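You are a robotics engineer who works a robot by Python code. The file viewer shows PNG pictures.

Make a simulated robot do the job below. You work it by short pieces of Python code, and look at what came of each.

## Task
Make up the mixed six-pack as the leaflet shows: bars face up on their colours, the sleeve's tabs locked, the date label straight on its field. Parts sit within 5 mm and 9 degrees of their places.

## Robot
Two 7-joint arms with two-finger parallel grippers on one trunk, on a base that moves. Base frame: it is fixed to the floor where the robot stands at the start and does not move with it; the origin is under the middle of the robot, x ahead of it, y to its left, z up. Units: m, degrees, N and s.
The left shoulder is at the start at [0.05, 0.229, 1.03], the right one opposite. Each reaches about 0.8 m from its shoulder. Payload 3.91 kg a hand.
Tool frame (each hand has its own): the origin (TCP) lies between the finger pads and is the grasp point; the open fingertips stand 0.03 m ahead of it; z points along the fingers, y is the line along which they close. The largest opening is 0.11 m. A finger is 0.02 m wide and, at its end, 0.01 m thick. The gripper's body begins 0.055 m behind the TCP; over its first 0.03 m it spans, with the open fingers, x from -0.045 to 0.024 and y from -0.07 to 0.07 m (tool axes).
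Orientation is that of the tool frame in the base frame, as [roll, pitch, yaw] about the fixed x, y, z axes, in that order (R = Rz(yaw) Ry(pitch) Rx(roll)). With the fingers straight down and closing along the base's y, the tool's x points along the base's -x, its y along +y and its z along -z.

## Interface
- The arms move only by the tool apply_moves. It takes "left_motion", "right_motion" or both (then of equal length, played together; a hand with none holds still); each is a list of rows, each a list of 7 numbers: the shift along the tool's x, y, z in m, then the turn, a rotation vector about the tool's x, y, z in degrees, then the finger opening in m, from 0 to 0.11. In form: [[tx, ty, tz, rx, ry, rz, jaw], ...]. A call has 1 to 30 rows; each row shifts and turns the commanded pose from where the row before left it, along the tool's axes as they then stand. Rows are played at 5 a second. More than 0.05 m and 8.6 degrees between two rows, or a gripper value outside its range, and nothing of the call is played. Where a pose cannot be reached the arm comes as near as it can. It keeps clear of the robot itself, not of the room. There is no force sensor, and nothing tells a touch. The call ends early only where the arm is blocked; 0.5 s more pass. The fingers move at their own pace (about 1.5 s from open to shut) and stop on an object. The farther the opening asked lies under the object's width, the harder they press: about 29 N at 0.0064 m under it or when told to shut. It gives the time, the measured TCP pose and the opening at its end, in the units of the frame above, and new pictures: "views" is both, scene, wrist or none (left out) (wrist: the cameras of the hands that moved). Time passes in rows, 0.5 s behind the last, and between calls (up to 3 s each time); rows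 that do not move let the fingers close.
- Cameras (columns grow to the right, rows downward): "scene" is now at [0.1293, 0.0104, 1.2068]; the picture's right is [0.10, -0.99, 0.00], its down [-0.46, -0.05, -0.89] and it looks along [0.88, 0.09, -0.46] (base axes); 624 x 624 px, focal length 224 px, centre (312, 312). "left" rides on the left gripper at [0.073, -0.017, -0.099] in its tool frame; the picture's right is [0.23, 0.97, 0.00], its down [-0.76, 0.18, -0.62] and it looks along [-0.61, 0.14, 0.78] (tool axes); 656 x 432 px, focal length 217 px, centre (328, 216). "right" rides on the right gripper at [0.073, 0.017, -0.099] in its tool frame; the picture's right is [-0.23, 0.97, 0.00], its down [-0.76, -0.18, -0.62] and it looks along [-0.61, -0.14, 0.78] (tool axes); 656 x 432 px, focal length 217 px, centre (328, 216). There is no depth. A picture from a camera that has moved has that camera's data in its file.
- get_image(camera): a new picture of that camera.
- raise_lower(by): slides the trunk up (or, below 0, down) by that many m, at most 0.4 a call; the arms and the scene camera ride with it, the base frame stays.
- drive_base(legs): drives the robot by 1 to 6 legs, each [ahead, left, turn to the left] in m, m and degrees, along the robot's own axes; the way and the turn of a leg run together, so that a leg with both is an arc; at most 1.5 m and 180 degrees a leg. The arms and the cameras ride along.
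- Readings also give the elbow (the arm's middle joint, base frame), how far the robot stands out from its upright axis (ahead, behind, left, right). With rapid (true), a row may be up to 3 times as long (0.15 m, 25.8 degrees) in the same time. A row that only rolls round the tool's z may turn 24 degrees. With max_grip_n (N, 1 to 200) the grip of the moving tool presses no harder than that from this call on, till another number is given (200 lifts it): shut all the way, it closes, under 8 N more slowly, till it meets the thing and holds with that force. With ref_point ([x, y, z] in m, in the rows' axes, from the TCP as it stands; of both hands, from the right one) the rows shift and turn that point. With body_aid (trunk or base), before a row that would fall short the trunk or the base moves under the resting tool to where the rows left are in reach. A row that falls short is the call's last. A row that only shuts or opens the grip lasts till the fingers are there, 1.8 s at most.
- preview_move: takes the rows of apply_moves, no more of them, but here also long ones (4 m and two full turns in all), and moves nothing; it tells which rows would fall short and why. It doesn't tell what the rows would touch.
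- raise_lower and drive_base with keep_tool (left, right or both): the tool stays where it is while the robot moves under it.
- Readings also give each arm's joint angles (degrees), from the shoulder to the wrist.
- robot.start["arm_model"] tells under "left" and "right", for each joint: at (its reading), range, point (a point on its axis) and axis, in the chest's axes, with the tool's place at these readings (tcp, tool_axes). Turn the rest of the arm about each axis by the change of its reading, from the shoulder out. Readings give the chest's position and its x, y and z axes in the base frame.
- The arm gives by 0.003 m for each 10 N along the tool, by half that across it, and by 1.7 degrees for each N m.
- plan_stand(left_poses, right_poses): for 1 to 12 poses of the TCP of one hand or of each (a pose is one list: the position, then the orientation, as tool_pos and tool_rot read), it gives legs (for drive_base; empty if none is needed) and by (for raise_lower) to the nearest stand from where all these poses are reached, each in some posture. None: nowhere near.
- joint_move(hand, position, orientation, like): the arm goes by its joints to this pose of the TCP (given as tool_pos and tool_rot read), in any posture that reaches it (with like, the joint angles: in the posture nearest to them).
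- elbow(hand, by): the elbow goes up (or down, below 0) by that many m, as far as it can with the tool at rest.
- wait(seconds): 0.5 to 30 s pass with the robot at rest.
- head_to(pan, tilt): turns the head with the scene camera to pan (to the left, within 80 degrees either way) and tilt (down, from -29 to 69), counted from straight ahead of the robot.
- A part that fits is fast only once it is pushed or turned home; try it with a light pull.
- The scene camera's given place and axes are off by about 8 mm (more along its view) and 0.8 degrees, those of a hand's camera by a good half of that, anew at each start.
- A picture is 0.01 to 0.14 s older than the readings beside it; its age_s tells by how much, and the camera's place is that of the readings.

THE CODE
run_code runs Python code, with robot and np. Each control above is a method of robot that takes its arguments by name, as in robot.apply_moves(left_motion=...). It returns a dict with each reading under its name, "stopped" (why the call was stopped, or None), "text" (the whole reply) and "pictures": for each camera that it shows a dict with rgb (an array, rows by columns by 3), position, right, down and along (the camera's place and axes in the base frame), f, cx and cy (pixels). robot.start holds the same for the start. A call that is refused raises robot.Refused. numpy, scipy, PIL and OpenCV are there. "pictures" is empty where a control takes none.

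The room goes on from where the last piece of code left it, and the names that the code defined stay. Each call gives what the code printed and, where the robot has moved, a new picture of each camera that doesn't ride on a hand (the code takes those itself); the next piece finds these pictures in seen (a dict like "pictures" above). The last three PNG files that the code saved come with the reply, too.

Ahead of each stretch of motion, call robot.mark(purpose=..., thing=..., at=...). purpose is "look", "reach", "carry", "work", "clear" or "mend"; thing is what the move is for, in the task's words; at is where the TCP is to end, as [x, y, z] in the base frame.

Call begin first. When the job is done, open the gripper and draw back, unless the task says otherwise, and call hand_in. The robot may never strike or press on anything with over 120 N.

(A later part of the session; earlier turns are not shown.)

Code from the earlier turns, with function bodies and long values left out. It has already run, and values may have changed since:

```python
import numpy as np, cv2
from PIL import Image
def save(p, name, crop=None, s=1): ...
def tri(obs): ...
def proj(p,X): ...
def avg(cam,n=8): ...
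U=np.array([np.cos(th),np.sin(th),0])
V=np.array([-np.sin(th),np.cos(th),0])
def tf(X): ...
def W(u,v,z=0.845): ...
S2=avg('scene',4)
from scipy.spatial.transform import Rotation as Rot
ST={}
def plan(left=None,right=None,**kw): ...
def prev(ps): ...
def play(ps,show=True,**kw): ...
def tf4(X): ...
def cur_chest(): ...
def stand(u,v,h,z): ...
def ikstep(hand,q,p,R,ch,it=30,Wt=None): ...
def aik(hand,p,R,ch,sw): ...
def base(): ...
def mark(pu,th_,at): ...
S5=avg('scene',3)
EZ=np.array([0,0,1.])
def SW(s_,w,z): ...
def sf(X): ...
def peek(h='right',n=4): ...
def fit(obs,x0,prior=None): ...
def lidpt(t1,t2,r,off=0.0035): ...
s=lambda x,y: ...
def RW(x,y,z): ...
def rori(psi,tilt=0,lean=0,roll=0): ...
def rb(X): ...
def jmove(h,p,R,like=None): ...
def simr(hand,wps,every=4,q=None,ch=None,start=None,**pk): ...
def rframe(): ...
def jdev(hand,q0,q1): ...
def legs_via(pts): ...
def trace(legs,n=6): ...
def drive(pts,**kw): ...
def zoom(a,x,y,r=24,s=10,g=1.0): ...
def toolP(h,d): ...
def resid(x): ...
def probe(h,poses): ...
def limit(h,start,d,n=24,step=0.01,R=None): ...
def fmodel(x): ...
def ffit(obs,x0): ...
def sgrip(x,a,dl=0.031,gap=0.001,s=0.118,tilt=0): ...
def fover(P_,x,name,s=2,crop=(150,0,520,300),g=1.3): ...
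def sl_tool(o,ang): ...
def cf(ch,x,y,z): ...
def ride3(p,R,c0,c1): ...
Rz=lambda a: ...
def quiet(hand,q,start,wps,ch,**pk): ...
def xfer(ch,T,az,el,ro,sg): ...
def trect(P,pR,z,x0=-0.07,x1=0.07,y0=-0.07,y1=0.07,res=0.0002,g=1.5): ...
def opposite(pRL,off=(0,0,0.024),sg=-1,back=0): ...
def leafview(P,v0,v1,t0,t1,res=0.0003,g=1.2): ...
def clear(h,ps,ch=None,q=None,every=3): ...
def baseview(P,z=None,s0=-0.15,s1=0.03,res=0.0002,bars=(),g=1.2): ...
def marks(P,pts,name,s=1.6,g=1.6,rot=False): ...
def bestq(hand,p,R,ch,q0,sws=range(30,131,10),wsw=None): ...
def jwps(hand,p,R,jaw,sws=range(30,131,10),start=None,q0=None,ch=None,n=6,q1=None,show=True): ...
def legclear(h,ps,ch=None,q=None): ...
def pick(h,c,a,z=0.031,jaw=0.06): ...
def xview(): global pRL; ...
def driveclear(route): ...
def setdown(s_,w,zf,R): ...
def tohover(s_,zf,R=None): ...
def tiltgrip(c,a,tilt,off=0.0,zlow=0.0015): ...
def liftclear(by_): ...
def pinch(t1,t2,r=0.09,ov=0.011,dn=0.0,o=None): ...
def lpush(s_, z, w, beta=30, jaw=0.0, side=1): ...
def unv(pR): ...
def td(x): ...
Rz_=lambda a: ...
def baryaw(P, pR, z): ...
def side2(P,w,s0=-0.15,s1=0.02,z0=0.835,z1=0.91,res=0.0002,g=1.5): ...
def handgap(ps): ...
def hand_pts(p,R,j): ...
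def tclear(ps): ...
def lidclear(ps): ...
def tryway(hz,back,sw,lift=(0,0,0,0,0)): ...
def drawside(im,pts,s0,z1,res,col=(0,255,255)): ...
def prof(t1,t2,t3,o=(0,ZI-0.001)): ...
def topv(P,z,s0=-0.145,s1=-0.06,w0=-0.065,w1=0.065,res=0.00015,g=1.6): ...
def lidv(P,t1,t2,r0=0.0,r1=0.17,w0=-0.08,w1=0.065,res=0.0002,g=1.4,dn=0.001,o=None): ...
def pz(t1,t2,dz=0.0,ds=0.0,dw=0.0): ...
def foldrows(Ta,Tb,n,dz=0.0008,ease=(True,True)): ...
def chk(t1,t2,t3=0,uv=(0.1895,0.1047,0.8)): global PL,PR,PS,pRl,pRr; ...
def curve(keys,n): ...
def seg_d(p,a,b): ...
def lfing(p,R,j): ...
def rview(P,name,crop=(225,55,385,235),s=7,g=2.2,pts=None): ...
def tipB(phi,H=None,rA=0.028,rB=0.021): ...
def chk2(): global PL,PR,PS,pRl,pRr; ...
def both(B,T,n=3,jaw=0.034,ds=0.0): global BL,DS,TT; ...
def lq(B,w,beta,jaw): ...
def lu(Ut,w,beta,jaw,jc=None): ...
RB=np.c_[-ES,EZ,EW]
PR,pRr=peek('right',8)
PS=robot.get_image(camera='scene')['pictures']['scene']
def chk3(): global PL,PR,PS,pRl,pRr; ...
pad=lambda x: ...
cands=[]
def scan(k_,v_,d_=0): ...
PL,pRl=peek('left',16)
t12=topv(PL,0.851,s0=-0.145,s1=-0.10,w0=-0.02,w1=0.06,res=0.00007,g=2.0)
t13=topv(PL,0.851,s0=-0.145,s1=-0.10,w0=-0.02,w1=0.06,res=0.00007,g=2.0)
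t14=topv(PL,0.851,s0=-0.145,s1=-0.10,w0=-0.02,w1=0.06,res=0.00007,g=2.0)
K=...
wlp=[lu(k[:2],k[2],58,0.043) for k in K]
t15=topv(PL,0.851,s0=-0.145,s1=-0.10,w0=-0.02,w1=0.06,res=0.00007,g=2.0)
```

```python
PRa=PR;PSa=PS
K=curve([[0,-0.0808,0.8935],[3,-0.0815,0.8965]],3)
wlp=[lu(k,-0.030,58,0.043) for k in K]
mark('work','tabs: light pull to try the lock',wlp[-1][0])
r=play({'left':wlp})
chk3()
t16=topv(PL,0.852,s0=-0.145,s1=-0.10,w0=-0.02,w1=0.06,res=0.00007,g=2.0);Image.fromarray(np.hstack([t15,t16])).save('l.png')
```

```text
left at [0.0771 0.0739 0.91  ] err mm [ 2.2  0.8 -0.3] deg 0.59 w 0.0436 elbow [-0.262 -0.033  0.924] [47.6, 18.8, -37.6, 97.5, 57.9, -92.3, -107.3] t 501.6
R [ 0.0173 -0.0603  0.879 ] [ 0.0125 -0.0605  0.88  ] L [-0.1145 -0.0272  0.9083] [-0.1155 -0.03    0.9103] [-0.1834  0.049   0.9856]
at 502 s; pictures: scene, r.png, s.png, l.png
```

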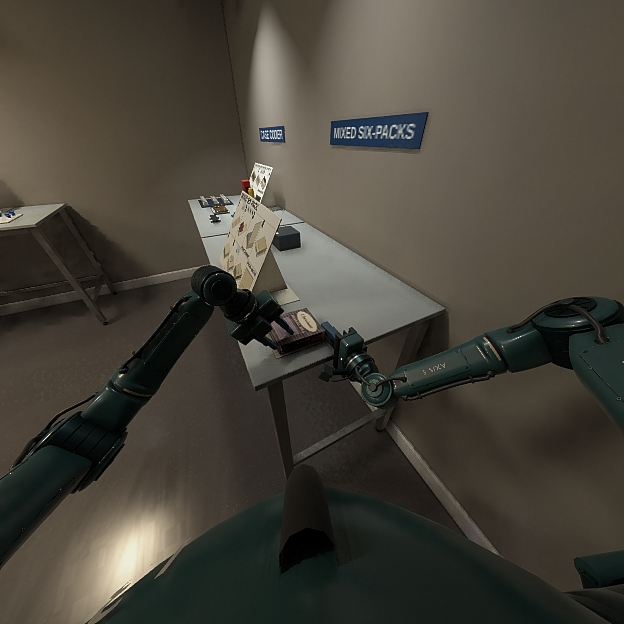

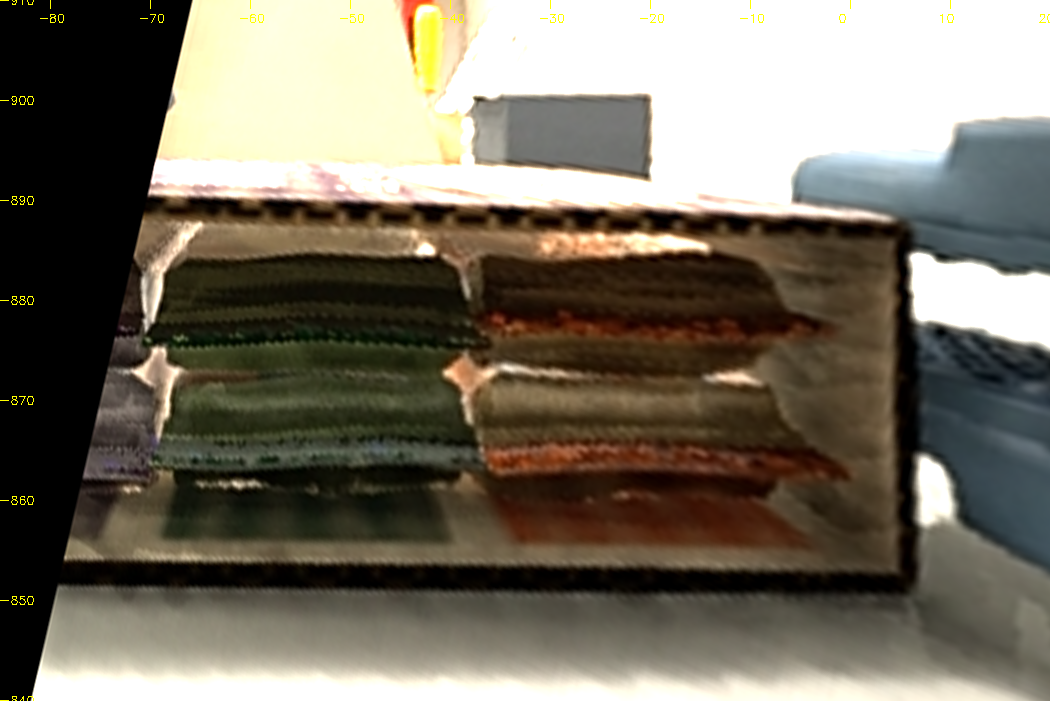

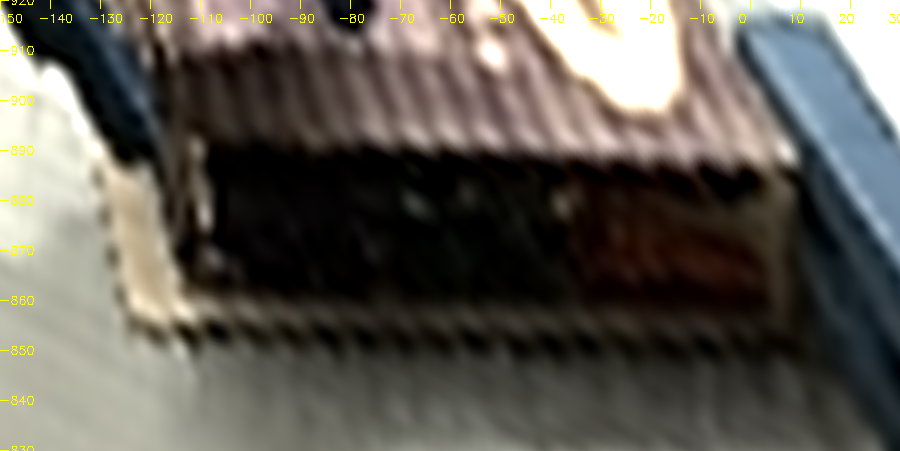

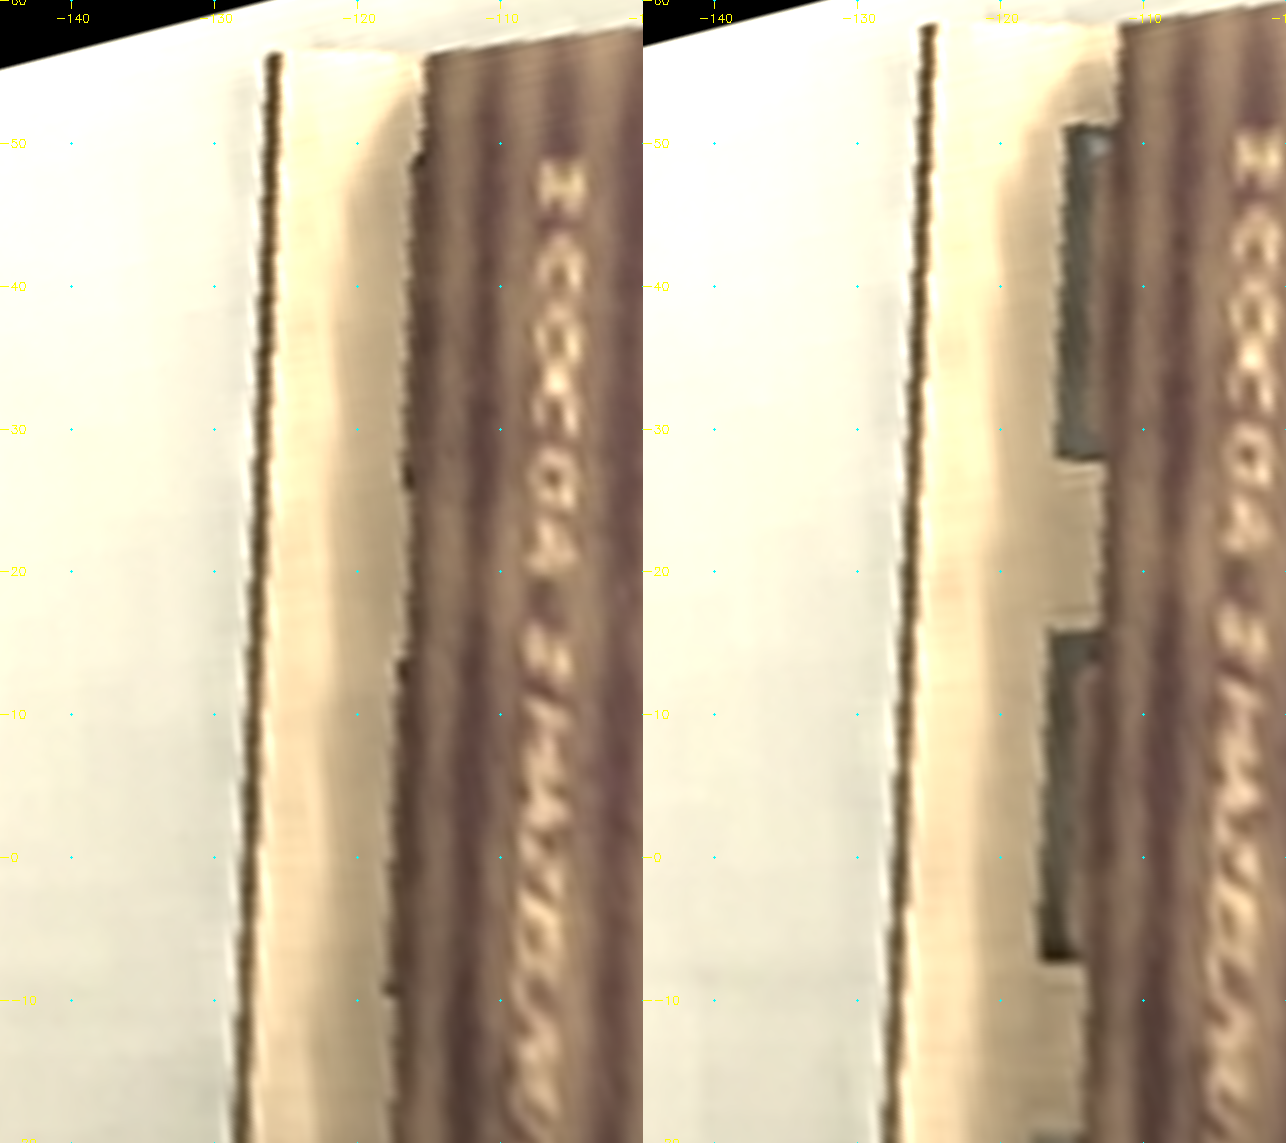

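```python
K=curve([[0,-0.0815,0.8965],[1,-0.0830,0.8950],[2,-0.0842,0.8928],[4,-0.0846,0.8905]],4)
wlp=[lu(k,-0.030,58,0.043) for k in K]
mark('work','tabs into their slots',wlp[-1][0])
r=play({'left':wlp})
chk3()
t17=topv(PL,0.851,s0=-0.145,s1=-0.10,w0=-0.02,w1=0.06,res=0.00007,g=2.0);Image.fromarray(np.hstack([t16,t17])).save('l.png')
```

```text
left at [0.0733 0.0745 0.9034] err mm [ 1.4  1.4 -0.9] deg 0.37 w 0.0431 elbow [-0.266 -0.036  0.918] [46.5, 19.5, -37.5, 98.0, 57.8, -91.4, -107.8] t 502.6
R [ 0.0148 -0.0597  0.879 ] [ 0.0125 -0.0605  0.88  ] L [-0.1186 -0.0275  0.9025] [-0.1186 -0.03    0.9043] [-0.1877  0.0487  0.9795]
at 503 s; pictures: scene, r.png, s.png, l.png
```

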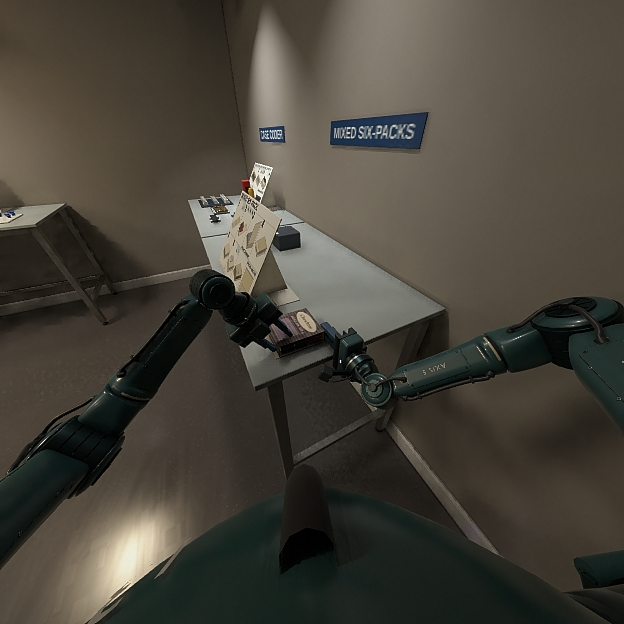

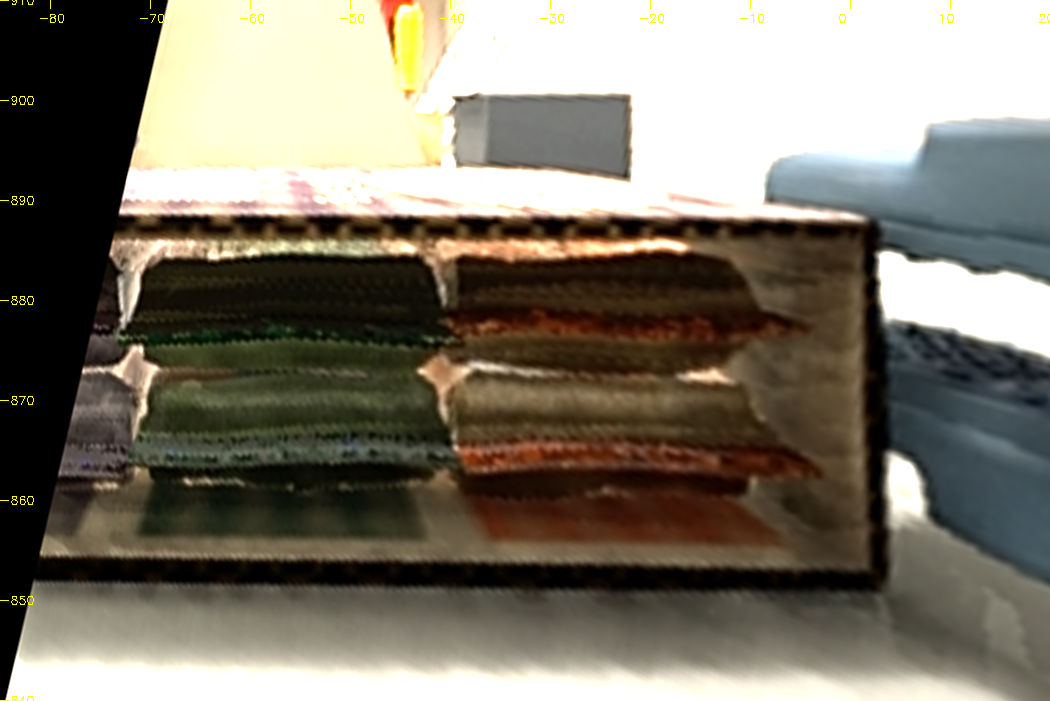

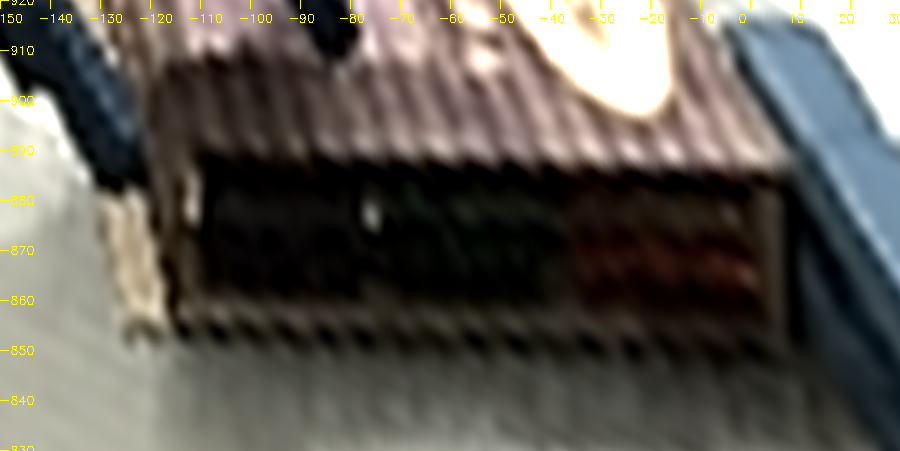

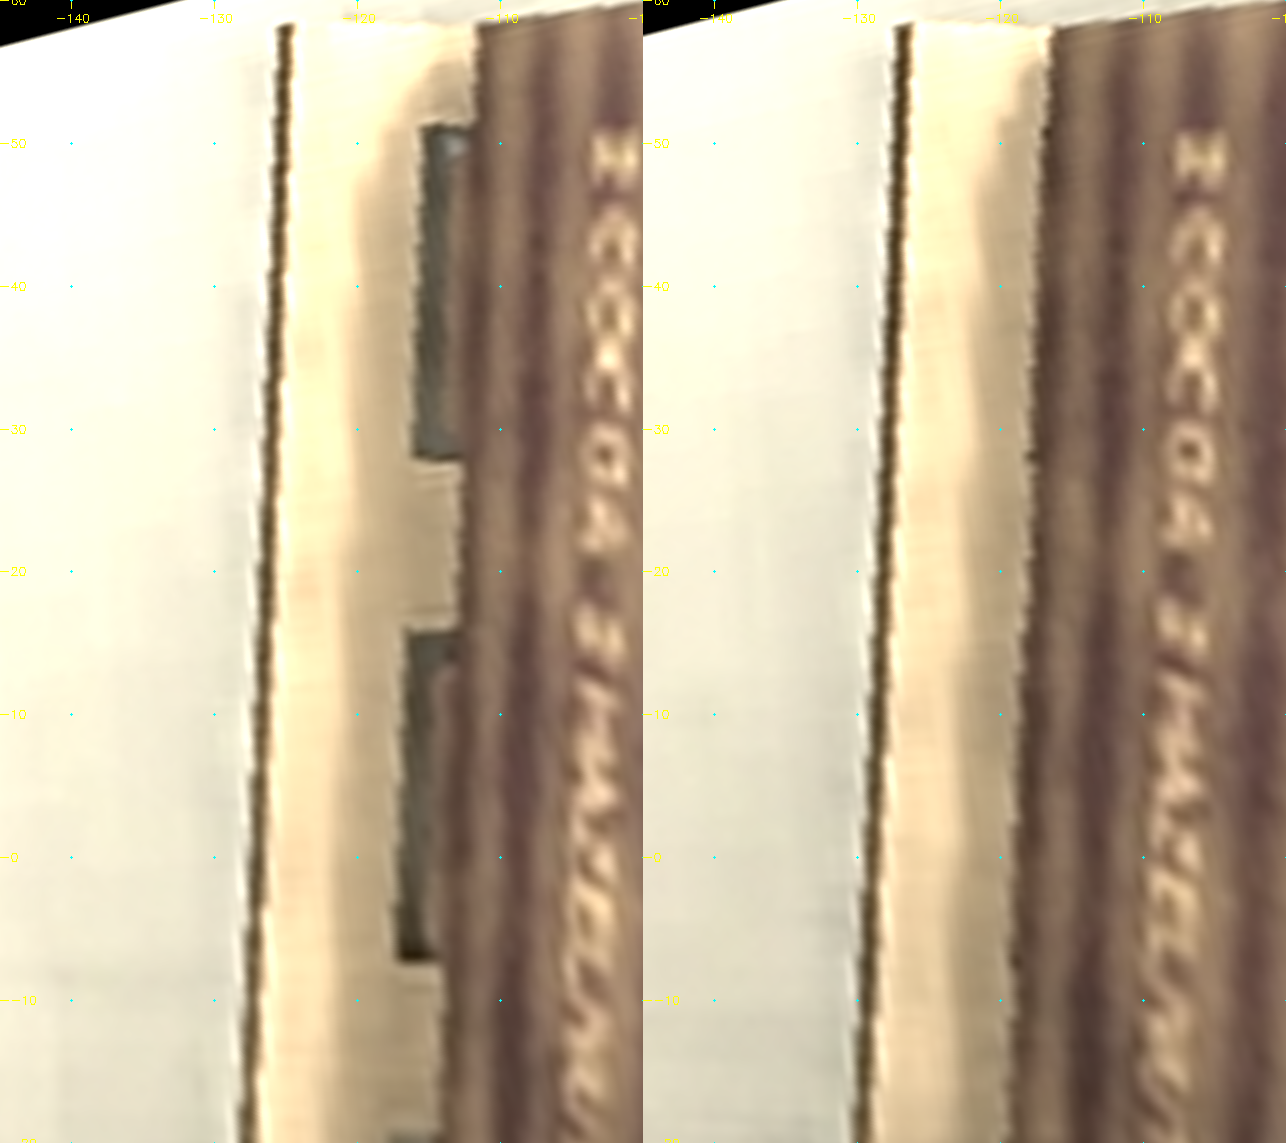

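```python
X=W(0.29,0.725,0.92);seenk=set();tiles=[]
for k_,v_ in cands:
    key=tuple(np.round(v_['position'],3))
    if key in seenk: continue
    seenk.add(key)
    d=X-np.array(v_['position']);z=d@np.array(v_['along'])
    if z>0.1:
        uv=proj(v_,X)
        if 25<uv[0]<v_['rgb'].shape[1]-25 and 25<uv[1]<v_['rgb'].shape[0]-25:
            print(k_,tf(np.array(v_['position'])),round(np.linalg.norm(d),2),uv.round(0))
            x,y=uv.astype(int);a=np.clip(np.asarray(v_['rgb'],float)*1.4,0,255).astype(np.uint8)[y-25:y+25,x-25:x+25]
            a=cv2.resize(a,None,fx=5,fy=5,interpolation=cv2.INTER_CUBIC);cv2.putText(a,k_,(2,14),0,0.5,(0,255,255),1);tiles.append(a)
while len(tiles)%5: tiles.append(np.zeros_like(tiles[0]))
Image.fromarray(np.vstack([np.hstack(tiles[i:i+5]) for i in range(0,len(tiles),5)])).save('a.png')
```

```text
seen['scene'] [-0.02  -0.303  1.271] 1.13 [270. 232.]
S0 [-0.385  0.223  1.207] 0.89 [125. 301.]
L0 [-0.252  0.014  1.287] 0.97 [178. 316.]
S2 [ 0.135 -0.32   1.368] 1.15 [323. 252.]
R2 [ 0.23 -0.12  1.46] 1.0 [396. 284.]
P [0.059 0.008 1.112] 0.78 [378. 378.]
R3 [ 0.183 -0.03   1.169] 0.8 [517. 333.]
o[0][0] [ 0.009 -0.238  1.274] 1.06 [268. 238.]
OBS[0][1] [0.116 0.066 1.082] 0.7 [391. 384.]
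OBS[1][1] [-0.152  0.061  1.171] 0.84 [216. 353.]
LAST['right'] [ 0.133 -0.055  0.897] 0.8 [348. 103.]
S5 [ 0.006 -0.431  1.259] 1.24 [386. 190.]
R16 [0.188 0.055 1.14 ] 0.71 [314. 383.]
R17 [0.407 0.068 1.041] 0.68 [367. 398.]
R18 [0.062 0.01  1.119] 0.78 [378. 377.]
cR18 [0.059 0.007 1.112] 0.78 [378. 377.]
Sx [-0.02  -0.303  1.272] 1.13 [270. 232.]
Rq [ 0.405 -0.124  1.01 ] 0.86 [354.  79.]
PR [ 0.13  -0.048  0.898] 0.79 [349. 102.]
at 503 s; pictures: a.png
```

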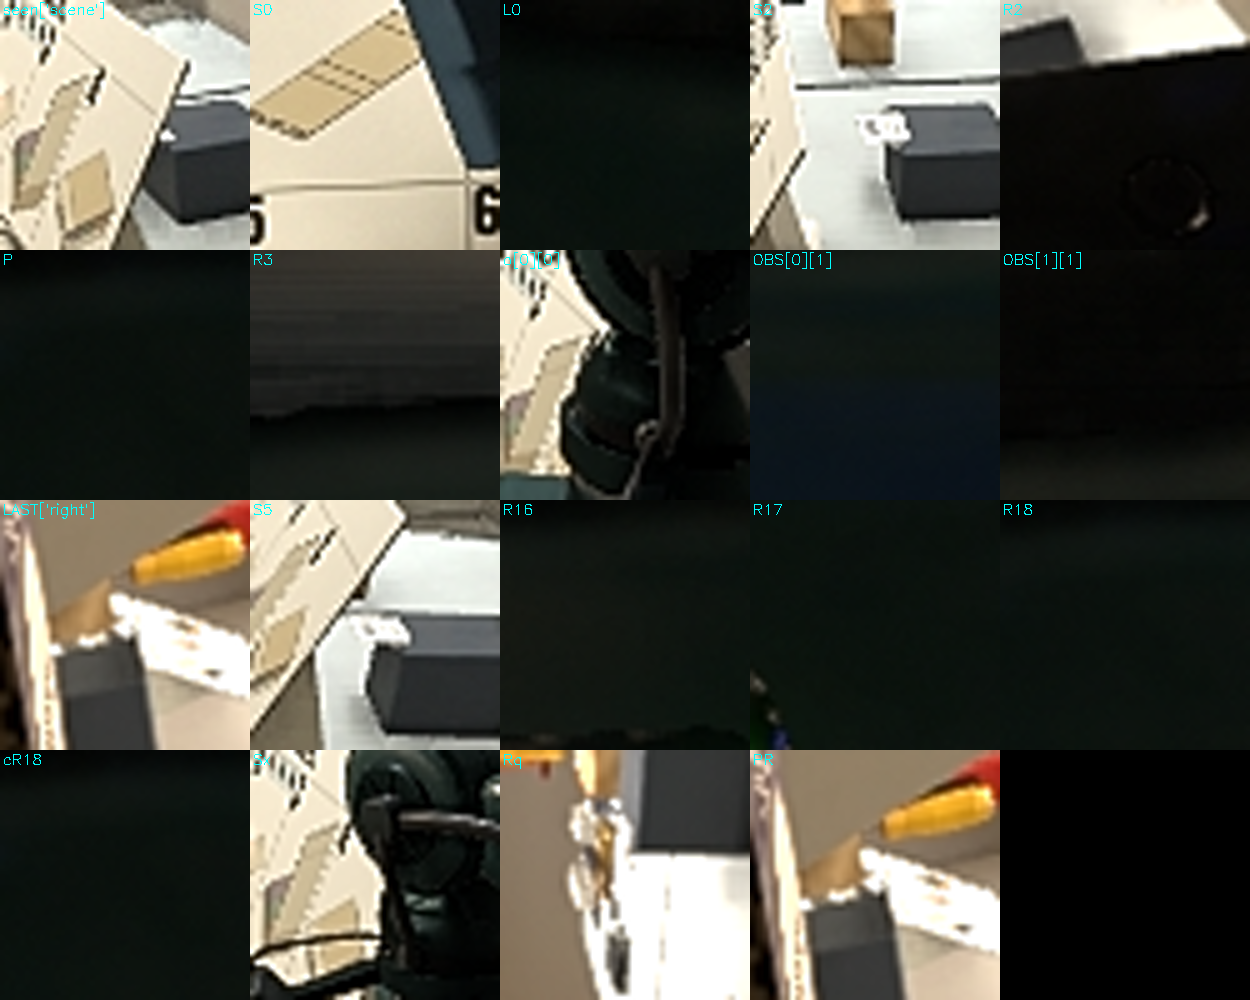

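```python
print(tri([(S2,(321.5,251.3)),(S5,(384,189.7))]))
Xl,_=tri([(S2,(325,252.6)),(S5,(387,191))]);print(tf4(Xl))
print(ST['left_joint angles'],ST['right_joint angles'],cur_chest()[0],base())
def Rdown(yaw,tilt=0):
    # fingers down, camera toward table direction yaw (deg from +u); tilt>0 leans the fingertips away from the camera side
    a=np.radians(yaw);f=np.cos(a)*U+np.sin(a)*V;t_=np.radians(tilt);z=-np.cos(t_)*EZ-np.sin(t_)*f;x=np.cos(t_)*f-np.sin(t_)*EZ
    return np.c_[x,np.cross(z,x),z]
def Rfront(yaw,beta,side=1):
    a=np.radians(yaw);f=np.cos(a)*U+np.sin(a)*V;l=np.cross(EZ,f);b_=np.radians(beta);z=np.cos(b_)*f-np.sin(b_)*EZ;x=side*l
    return np.c_[x,np.cross(z,x),z]
def show(hand,p,R,ch,sws=(50,70,90,110)):
    for sw in sws:
        for q,El,m in aik(hand,p,R,ch,sw):
            if m>5 and abs(q[2])<100: print('  sw',sw,q.round(0),'elb',tf(El),'m %.0f'%m)
for st in[(-0.30,0.68,0,1.113),(-0.30,0.68,0,1.22)]:
    ch=stand(*st);print(st)
    for nm,p,R in[('edge cam+u',W(0.28,0.725,0.947),Rdown(0)),('edge cam-u',W(0.28,0.725,0.947),Rdown(180)),('pinch',W(0.25,0.745,0.925),Rfront(-15,12))]:
        print(nm);show('left',p,R,ch)
for st in[(-0.33,0.10,0,1.113),(-0.33,0.25,0,1.22)]:
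    ch=stand(*st);print(st)
    for nm,p,R in[('edge cam+u',W(0.095,0.108,0.917),Rdown(0)),('edge cam-u',W(0.095,0.108,0.917),Rdown(180)),('pinch',W(0.06,0.125,0.915),Rfront(-15,30))]:
        print(nm);show('left',p,R,ch)
```

```text
(array([0.6781, 0.6603, 0.9157]), array([0.0002, 0.0002]))
[0.3014 0.7463 0.9095]
[46.5, 19.5, -37.5, 98.0, 57.8, -91.4, -107.8] [81.5, 35.0, -126.3, 108.2, -41.2, -66.0, -140.5] [ 0.5643 -0.5497  1.1125] (array([-0.074, -0.415]), 67.9)
(-0.3, 0.68, 0, 1.113)
edge cam+u
  sw 90 [  92.    7.  -89.   54.   91.  -92. -133.] elb [0.06  0.929 1.125] m 23
  sw 90 [ 92.   7. -89.  54. -89.  92.  47.] elb [0.06  0.929 1.125] m 23
  sw 110 [  83.    6.  -70.   54.   73. -101. -135.] elb [0.059 0.922 1.084] m 14
  sw 110 [  83.    6.  -70.   54. -107.  101.   45.] elb [0.059 0.922 1.084] m 14
edge cam-u
  sw 90 [ 92.   7. -89.  54.  91. -92.  47.] elb [0.06  0.929 1.125] m 23
  sw 90 [  92.    7.  -89.   54.  -89.   92. -133.] elb [0.06  0.929 1.125] m 23
  sw 110 [  83.    6.  -70.   54.   73. -101.   45.] elb [0.059 0.922 1.084] m 14
  sw 110 [  83.    6.  -70.   54. -107.  101. -135.] elb [0.059 0.922 1.084] m 14
pinch
  sw 90 [  73.   36. -100.  113.  -13.  -63.    8.] elb [-0.     1.077  1.035] m 31
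  sw 110 [ 53.  36. -76. 113. -15. -59. -11.] elb [-0.036  1.074  0.959] m 31
(-0.3, 0.68, 0, 1.22)
edge cam+u
  sw 90 [  82.    6.  -93.   51.   86.  -82. -135.] elb [0.057 0.923 1.178] m 29
  sw 90 [ 82.   6. -93.  51. -94.  82.  45.] elb [0.057 0.923 1.178] m 29
  sw 110 [  74.    5.  -74.   51.   68.  -91. -136.] elb [0.05  0.918 1.139] m 24
  sw 110 [  74.    5.  -74.   51. -112.   91.   44.] elb [0.05  0.918 1.139] m 24
edge cam-u
  sw 90 [ 82.   6. -93.  51.  86. -82.  45.] elb [0.057 0.923 1.178] m 29
  sw 90 [  82.    6.  -93.   51.  -94.   82. -135.] elb [0.057 0.923 1.178] m 29
  sw 110 [ 74.   5. -74.  51.  68. -91.  44.] elb [0.05  0.918 1.139] m 24
  sw 110 [  74.    5.  -74.   51. -112.   91. -136.] elb [0.05  0.918 1.139] m 24
pinch
  sw 110 [ 45.  32. -81.  99. -33. -51.   3.] elb [-0.057  1.058  1.028] m 45
(-0.33, 0.1, 0, 1.113)
edge cam+u
  sw 90 [  89.   17.  -90.   97.   89.  -89. -100.] elb [0.022 0.4   1.11 ] m 26
  sw 90 [ 89.  17. -90.  97. -91.  89.  80.] elb [0.022 0.4   1.11 ] m 26
  sw 110 [  74.   15.  -73.   97.   76. -105. -102.] elb [0.015 0.389 1.037] m 10
  sw 110 [  74.   15.  -73.   97. -104.  105.   78.] elb [0.015 0.389 1.037] m 10
edge cam-u
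  sw 90 [ 89.  17. -90.  97.  89. -89.  80.] elb [0.022 0.4   1.11 ] m 26
  sw 90 [  89.   17.  -90.   97.  -91.   89. -100.] elb [0.022 0.4   1.11 ] m 26
  sw 110 [  74.   15.  -73.   97.   76. -105.   78.] elb [0.015 0.389 1.037] m 10
  sw 110 [  74.   15.  -73.   97. -104.  105. -102.] elb [0.015 0.389 1.037] m 10
pinch
  sw 110 [ 60.  28. -89. 136.   1. -95.  -8.] elb [-0.037  0.459  0.97 ] m 8
(-0.33, 0.25, 0, 1.22)
edge cam+u
  sw 90 [  79.  -13.  -99.   64.   83.  -80. -102.] elb [0.013 0.392 1.162] m 10
  sw 90 [ 79. -13. -99.  64. -97.  80.  78.] elb [0.013 0.392 1.162] m 10
  sw 110 [  69.  -12.  -84.   64.   67.  -90. -105.] elb [-1.000e-03  3.930e-01  1.114e+00] m 11
  sw 110 [  69.  -12.  -84.   64. -113.   90.   75.] elb [-1.000e-03  3.930e-01  1.114e+00] m 11
edge cam-u
  sw 90 [ 79. -13. -99.  64.  83. -80.  78.] elb [0.013 0.392 1.162] m 10
  sw 90 [  79.  -13.  -99.   64.  -97.   80. -102.] elb [0.013 0.392 1.162] m 10
  sw 110 [ 69. -12. -84.  64.  67. -90.  75.] elb [-1.000e-03  3.930e-01  1.114e+00] m 11
  sw 110 [  69.  -12.  -84.   64. -113.   90. -105.] elb [-1.000e-03  3.930e-01  1.114e+00] m 11
pinch
at 503 s; pictures: none, as the robot has not moved
```

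```python
K=curve([[0,-0.0846,0.8905,-0.030],[2,-0.0900,0.8910,-0.030],[3,-0.0950,0.8925,-0.025],[6,-0.1068,0.8925,0.000],[8,-0.1078,0.8875,0.003],[11,-0.1060,0.8785,0.003],[14,-0.1060,0.8785,0.003]],14)
wlp=[lu(k[:2],k[2],58,0.043) for k in K]
sR=curve([[0,0.0125],[10,0.0125],[14,0.019]],14)[:,0]
wrp=[(SW(s_,-0.0605,0.880),RB,0.009) for s_ in sR]
mark('work','tabs: press home',wlp[-1][0])
r=play({'left':wlp,'right':wrp})
chk3()
t18=topv(PL,0.851,s0=-0.145,s1=-0.10,w0=-0.02,w1=0.07,res=0.00008,g=2.0);Image.fromarray(t18).save('l.png')
save(PL,'s.png',crop=(280,20,520,260),s=5)
```

```text
left at [0.0492 0.1069 0.9011] err mm [-0.8  1.2  8.8] deg 1.3 w 0.0437 elbow [-0.284 -0.036  0.923] [46.5, 22.7, -34.8, 94.2, 61.0, -89.2, -114.2] t 506.5
right at [0.2095 0.0431 0.879 ] err mm [-0.3 -1.4 -1. ] deg 0.41 w 0.0097 elbow [ 0.41  -0.284  1.062] [81.7, 35.8, -126.5, 107.9, -41.9, -65.0, -139.7] t 506.5
R [ 0.0188 -0.061   0.8804] [ 0.019  -0.0605  0.88  ] L [-0.1417  0.0037  0.8998] [-0.14    0.003   0.8923] [-0.2125  0.0796  0.9757]
at 507 s; pictures: scene, r.png, l.png, s.png
```

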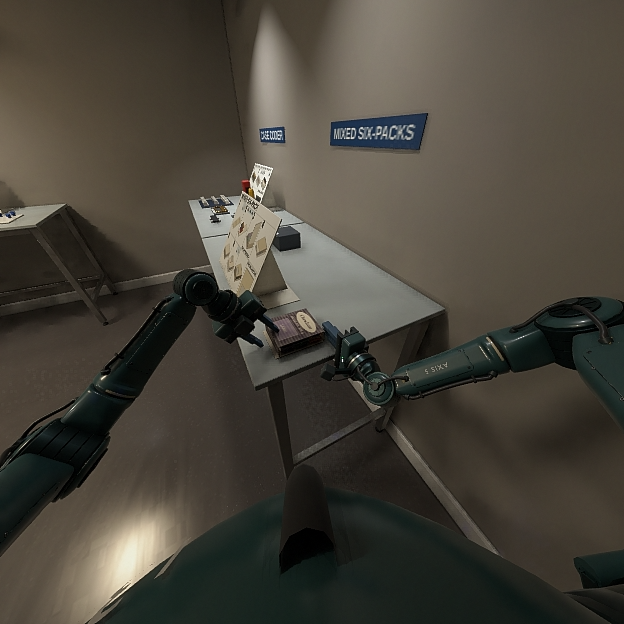

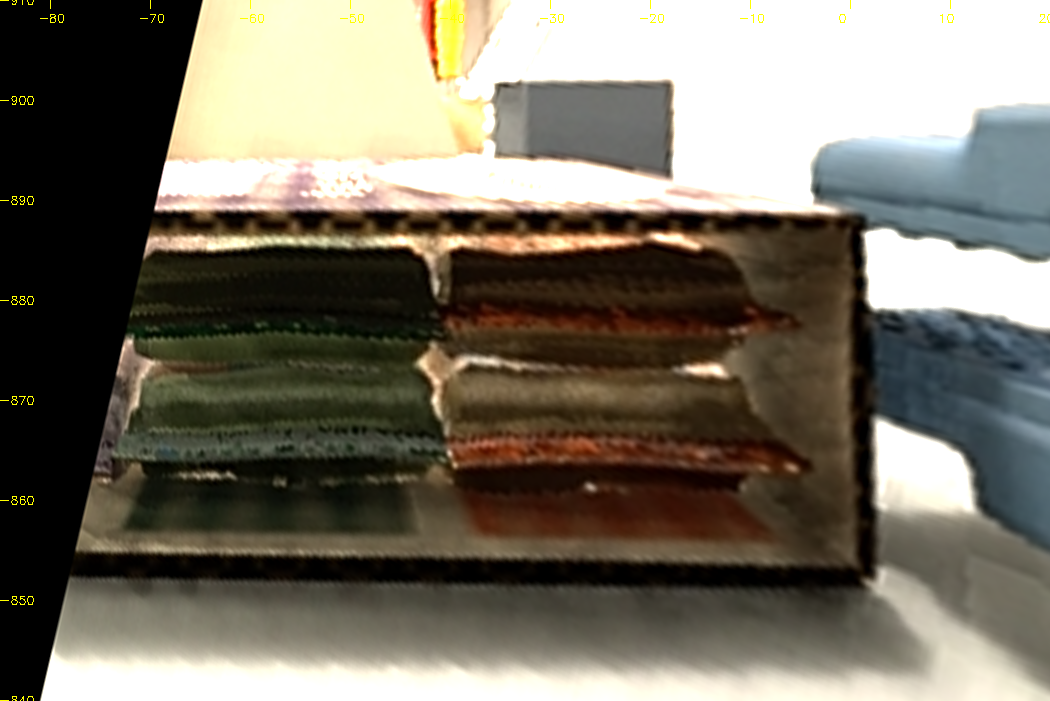

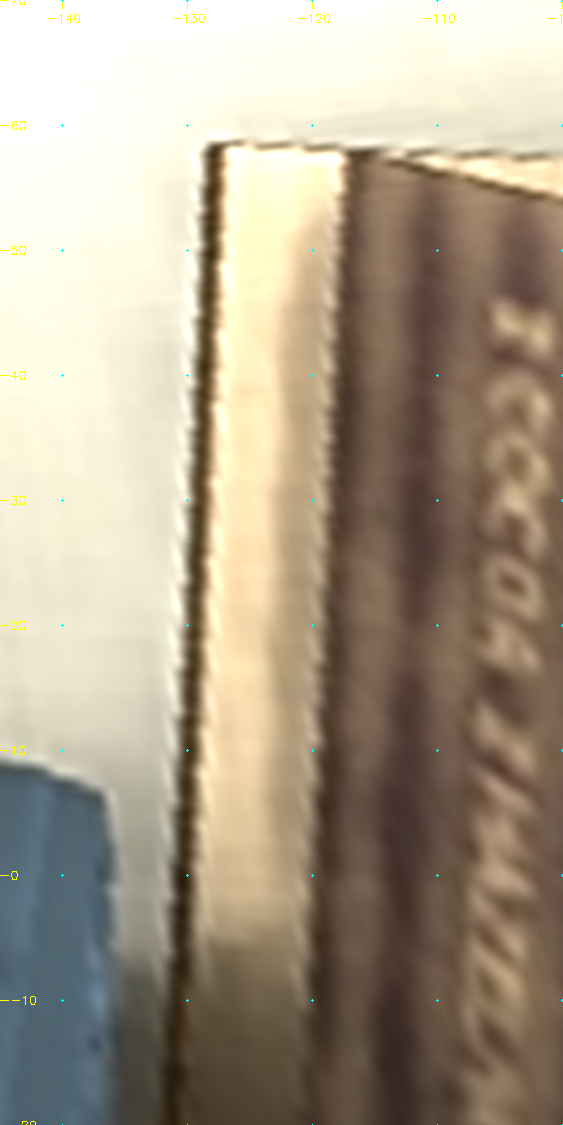

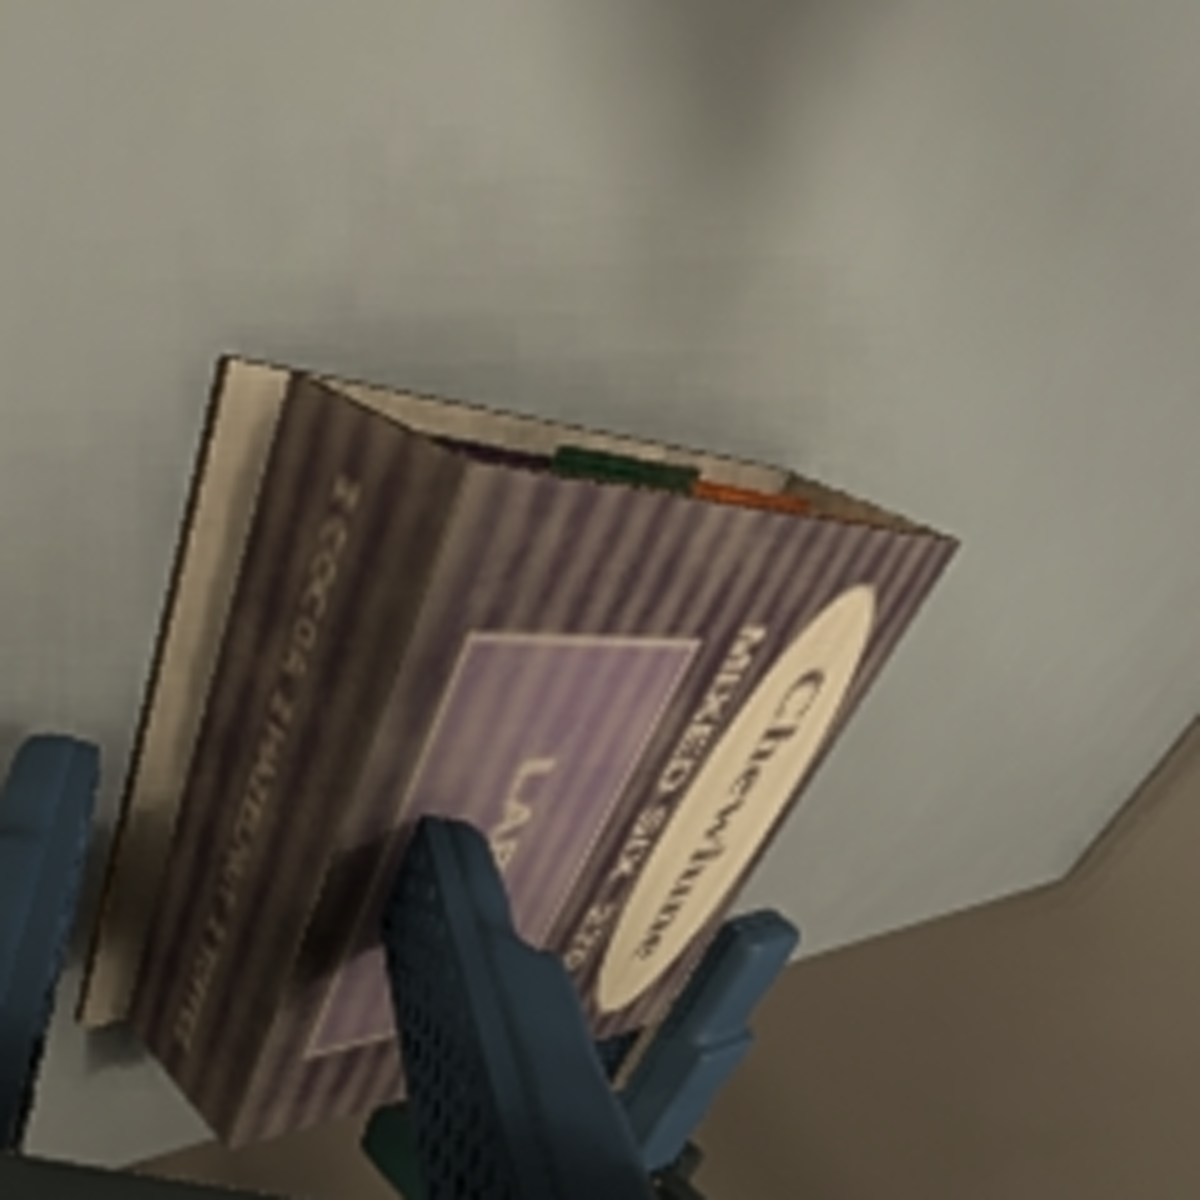

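```python
hd=base()[1]
pL=RW(0.42,0.30,1.03);RLt=Rdown(hd+20)
pRt=RW(0.45,-0.22,1.01)
wl=[(*lu([-0.1072,0.8960],0.003,58,0.043)[:2],0.043,0.012),(lu([-0.125,0.935],0.003,58,0.043)[0],lu([0,0],0,62,0.043)[1],0.05),(pL,RLt,0.086)]
wr=[(SW(0.028,-0.075,0.905),RB,0.009),(pRt,RB,0.009)]
ps=plan(left=wl,right=wr,blend=0.02)
print(len(ps['left']),[sf(p).round(3).tolist() for p,_,_ in ps['left']])
clear('left',ps['left']);clear('right',ps['right']);print(handgap(ps))
ql,_=simr('left',wl,every=0);qr,_=simr('right',wr,every=0);print(ql.round(0),qr.round(0))
r=prev(ps)
```

```text
11 [[-0.141, 0.003, 0.903], [-0.143, 0.003, 0.914], [-0.154, 0.003, 0.936], [-0.181, 0.002, 0.957], [-0.218, -0.001, 0.97], [-0.254, -0.003, 0.983], [-0.29, -0.006, 0.996], [-0.327, -0.008, 1.009], [-0.356, -0.01, 1.02], [-0.375, -0.011, 1.027], [-0.384, -0.012, 1.03]]
leaflet 0.103 table 0.000 max u 0.120
leaflet 0.180 table 0.000 max u 0.526
[0.125, 0.135, 0.156, 0.197, 0.246, 0.283, 0.316, 0.348, 0.374, 0.392, 0.4]
maxerr 0.0000 limmargin 0 rows 11
maxerr 0.0000 limmargin 7 rows 7
[  80.   59.  -57.  107.   92. -115. -113.] [ 107.   78. -134.  137.  -43.  -43. -148.]
every row is in reach
at 507 s; pictures: scene
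```

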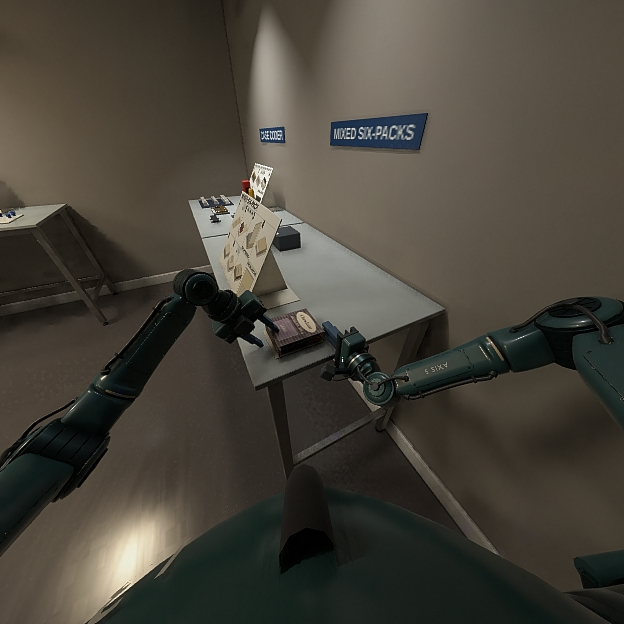

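```python
pL=RW(0.46,0.30,1.00);RLt=Rfront(hd+20-90,78)
pRt=RW(0.48,-0.28,0.97);RRt=Rfront(hd+15,40)
wl=[(*lu([-0.1072,0.8960],0.003,58,0.043)[:2],0.043,0.012),(lu([-0.125,0.935],0.003,58,0.043)[0],lu([0,0],0,60,0.043)[1],0.05),(pL,RLt,0.086)]
wr=[(SW(0.030,-0.075,0.910),RB,0.009),(pRt,RRt,0.009)]
ps=plan(left=wl,right=wr,blend=0.02)
print(len(ps['left']),tclear(ps['left']),tclear(ps['right']))
clear('left',ps['left']);clear('right',ps['right'])
ql,_=simr('left',wl,every=0);qr,_=simr('right',wr,every=3);print(ql.round(0),qr.round(0))
print(tf(ikstep('right',qr,pRt,RRt,cur_chest())[2][3]))
r=prev(ps)
```

```text
10 [0.011, 0.023, 0.046, 0.063, 0.091, 0.114, 0.132, 0.153, 0.168, 0.175] [0.015, 0.025, 0.048, 0.058, 0.065, 0.073, 0.085, 0.096, 0.104, 0.108]
leaflet 0.103 table 0.000 max u 0.120
leaflet 0.181 table 0.000 max u 0.518
maxerr 0.0000 limmargin 1 rows 10
0 [ 0.531 -0.094 -0.222] [  83.   37. -127.  110.  -42.  -65. -140.] e 0.0000 elb [ 0.3  -0.4  -0.04] dq 2
3 [ 0.509 -0.171 -0.18 ] [ 102.   54. -133.  125.  -20.  -50. -152.] e 0.0000 elb [ 0.24 -0.47  0.03] dq 11
6 [ 0.489 -0.256 -0.151] [ 126.   61. -146.  129.   14.  -39. -170.] e 0.0318 elb [ 0.19 -0.49  0.08] dq 4
8 [ 0.483 -0.279 -0.143] [ 127.   59. -146.  129.   19.  -42. -170.] e 0.0619 elb [ 0.19 -0.49  0.09] dq 2
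maxerr 0.0619 limmargin 1 rows 9
[  58.   51.  -31.  101.   82. -114. -122.] [ 127.   59. -146.  129.   19.  -42. -170.]
[ 0.452 -0.423  1.199]
right hand would fall short: row 7, 8, 9, 10 (row 7: joint 3, 7 at its end (1 is at the shoulder); short by 0.006 m and 1.0 degrees; another posture of the arm reaches the last pose; with body_aid the robot looks for a place from which the rows are in reach)
at 507 s; pictures: scene
```

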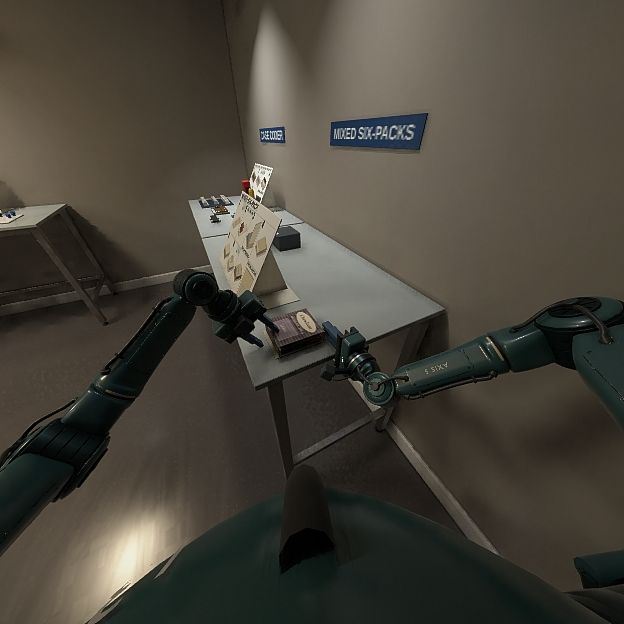

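```python
pL=RW(0.46,0.30,1.00);RLt=Rfront(hd+20-90,72)
pRt=RW(0.48,-0.28,0.97);RRt=Rfront(hd+15,30)@Rot.from_euler('z',60,degrees=True).as_matrix()
wl=[(*lu([-0.1072,0.8960],0.003,58,0.043)[:2],0.043,0.012),(lu([-0.125,0.935],0.003,58,0.043)[0],lu([0,0],0,60,0.043)[1],0.05),(pL,RLt,0.086)]
wr=[(SW(0.030,-0.075,0.910),RB,0.009),(pRt,RRt,0.009)]
ps=plan(left=wl,right=wr,blend=0.02)
print(len(ps['left']),tclear(ps['left']),tclear(ps['right']))
clear('left',ps['left']);clear('right',ps['right'])
ql,_=simr('left',wl,every=0);qr,_=simr('right',wr,every=3);print(ql.round(0),qr.round(0))
print(tf(ikstep('right',qr,pRt,RRt,cur_chest())[2][3]))
r=prev(ps)
```

```text
12 [0.009, 0.019, 0.033, 0.054, 0.066, 0.09, 0.115, 0.129, 0.147, 0.162, 0.173, 0.178] [0.016, 0.029, 0.043, 0.053, 0.06, 0.065, 0.071, 0.079, 0.089, 0.098, 0.104, 0.107]
leaflet 0.102 table 0.000 max u 0.120
leaflet 0.183 table 0.000 max u 0.526
maxerr 0.0000 limmargin 1 rows 10
0 [ 0.53  -0.095 -0.22 ] [  83.   38. -127.  110.  -42.  -65. -140.] e 0.0000 elb [ 0.3  -0.41 -0.04] dq 2
3 [ 0.514 -0.149 -0.188] [  89.   50. -124.  122.  -30.  -60. -135.] e 0.0000 elb [ 0.26 -0.46 -0.01] dq 5
6 [ 0.5   -0.208 -0.168] [  97.   64. -123.  129.  -11.  -50. -130.] e 0.0000 elb [ 0.2  -0.5   0.01] dq 7
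9 [ 0.487 -0.263 -0.149] [ 109.   77. -124.  131.   18.  -38. -136.] e 0.0000 elb [ 0.14 -0.53  0.02] dq 10
11 [ 0.483 -0.279 -0.143] [ 113.   80. -125.  130.   30.  -36. -142.] e 0.0000 elb [ 0.12 -0.53  0.02] dq 4
maxerr 0.0000 limmargin 13 rows 12
[  52.   49.  -22.  101.   81. -114. -123.] [ 113.   80. -125.  130.   30.  -36. -142.]
[ 0.462 -0.508  1.129]
every row is in reach
at 507 s; pictures: scene
```

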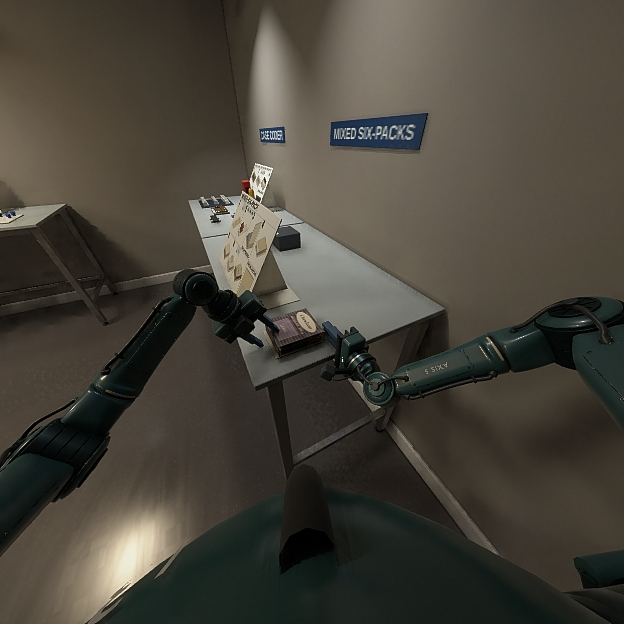

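```python
mark('clear','closed sleeve',pL)
r=play(ps)
PS=avg('scene',8);PR,pRr=peek('right',8)
save(PS,'s.png',crop=(250,295,350,370),s=10);save(PR,'r.png',s=2)
route=[(-0.42,-0.25,42),(-0.53,0.40,-8),(-0.36,0.72,-20)]
print(legs_via(route));trace(legs_via(route),4);driveclear(route)
```

```text
left at [-0.1779  0.1258  0.9985] err mm [ 0.5  1.3 -1.5] deg 0.22 w 0.0862 elbow [-0.445 -0.037  1.043] [60.3, 58.2, -37.4, 102.0, 89.7, -103.6, -121.8] t 509.9
right at [ 0.3678 -0.0768  0.9689] err mm [ 1.3 -1.7 -1.1] deg 0.23 w 0.0097 elbow [ 0.464 -0.507  1.126] [113.0, 80.7, -125.0, 130.6, 30.3, -36.8, -142.8] t 509.9
[[-0.0649, 0.3814, -25.9], [0.0873, 0.6752, -50.0], [0.0878, 0.3527, -12.0]]
[-0.167 -0.388] 61 | [-0.256 -0.352] 55 | [-0.341 -0.306] 48 | [-0.42 -0.25] 42 | 
[-0.501 -0.101] 30 | [-0.547  0.063] 17 | [-0.557  0.232] 5 | [-0.53  0.4 ] -8 | 
[-0.494  0.483] -11 | [-0.454  0.565] -14 | [-0.409  0.644] -17 | [-0.36   0.721] -20 | 
{'ltop': 0.097, 'lleaf': 0.022, 'rtop': 0.062, 'rleg': 0.133, 'rleaf': 0.053, 'rwall': 0.125, 'rpack': 0.086}
at 510 s; pictures: scene, s.png, r.png
```

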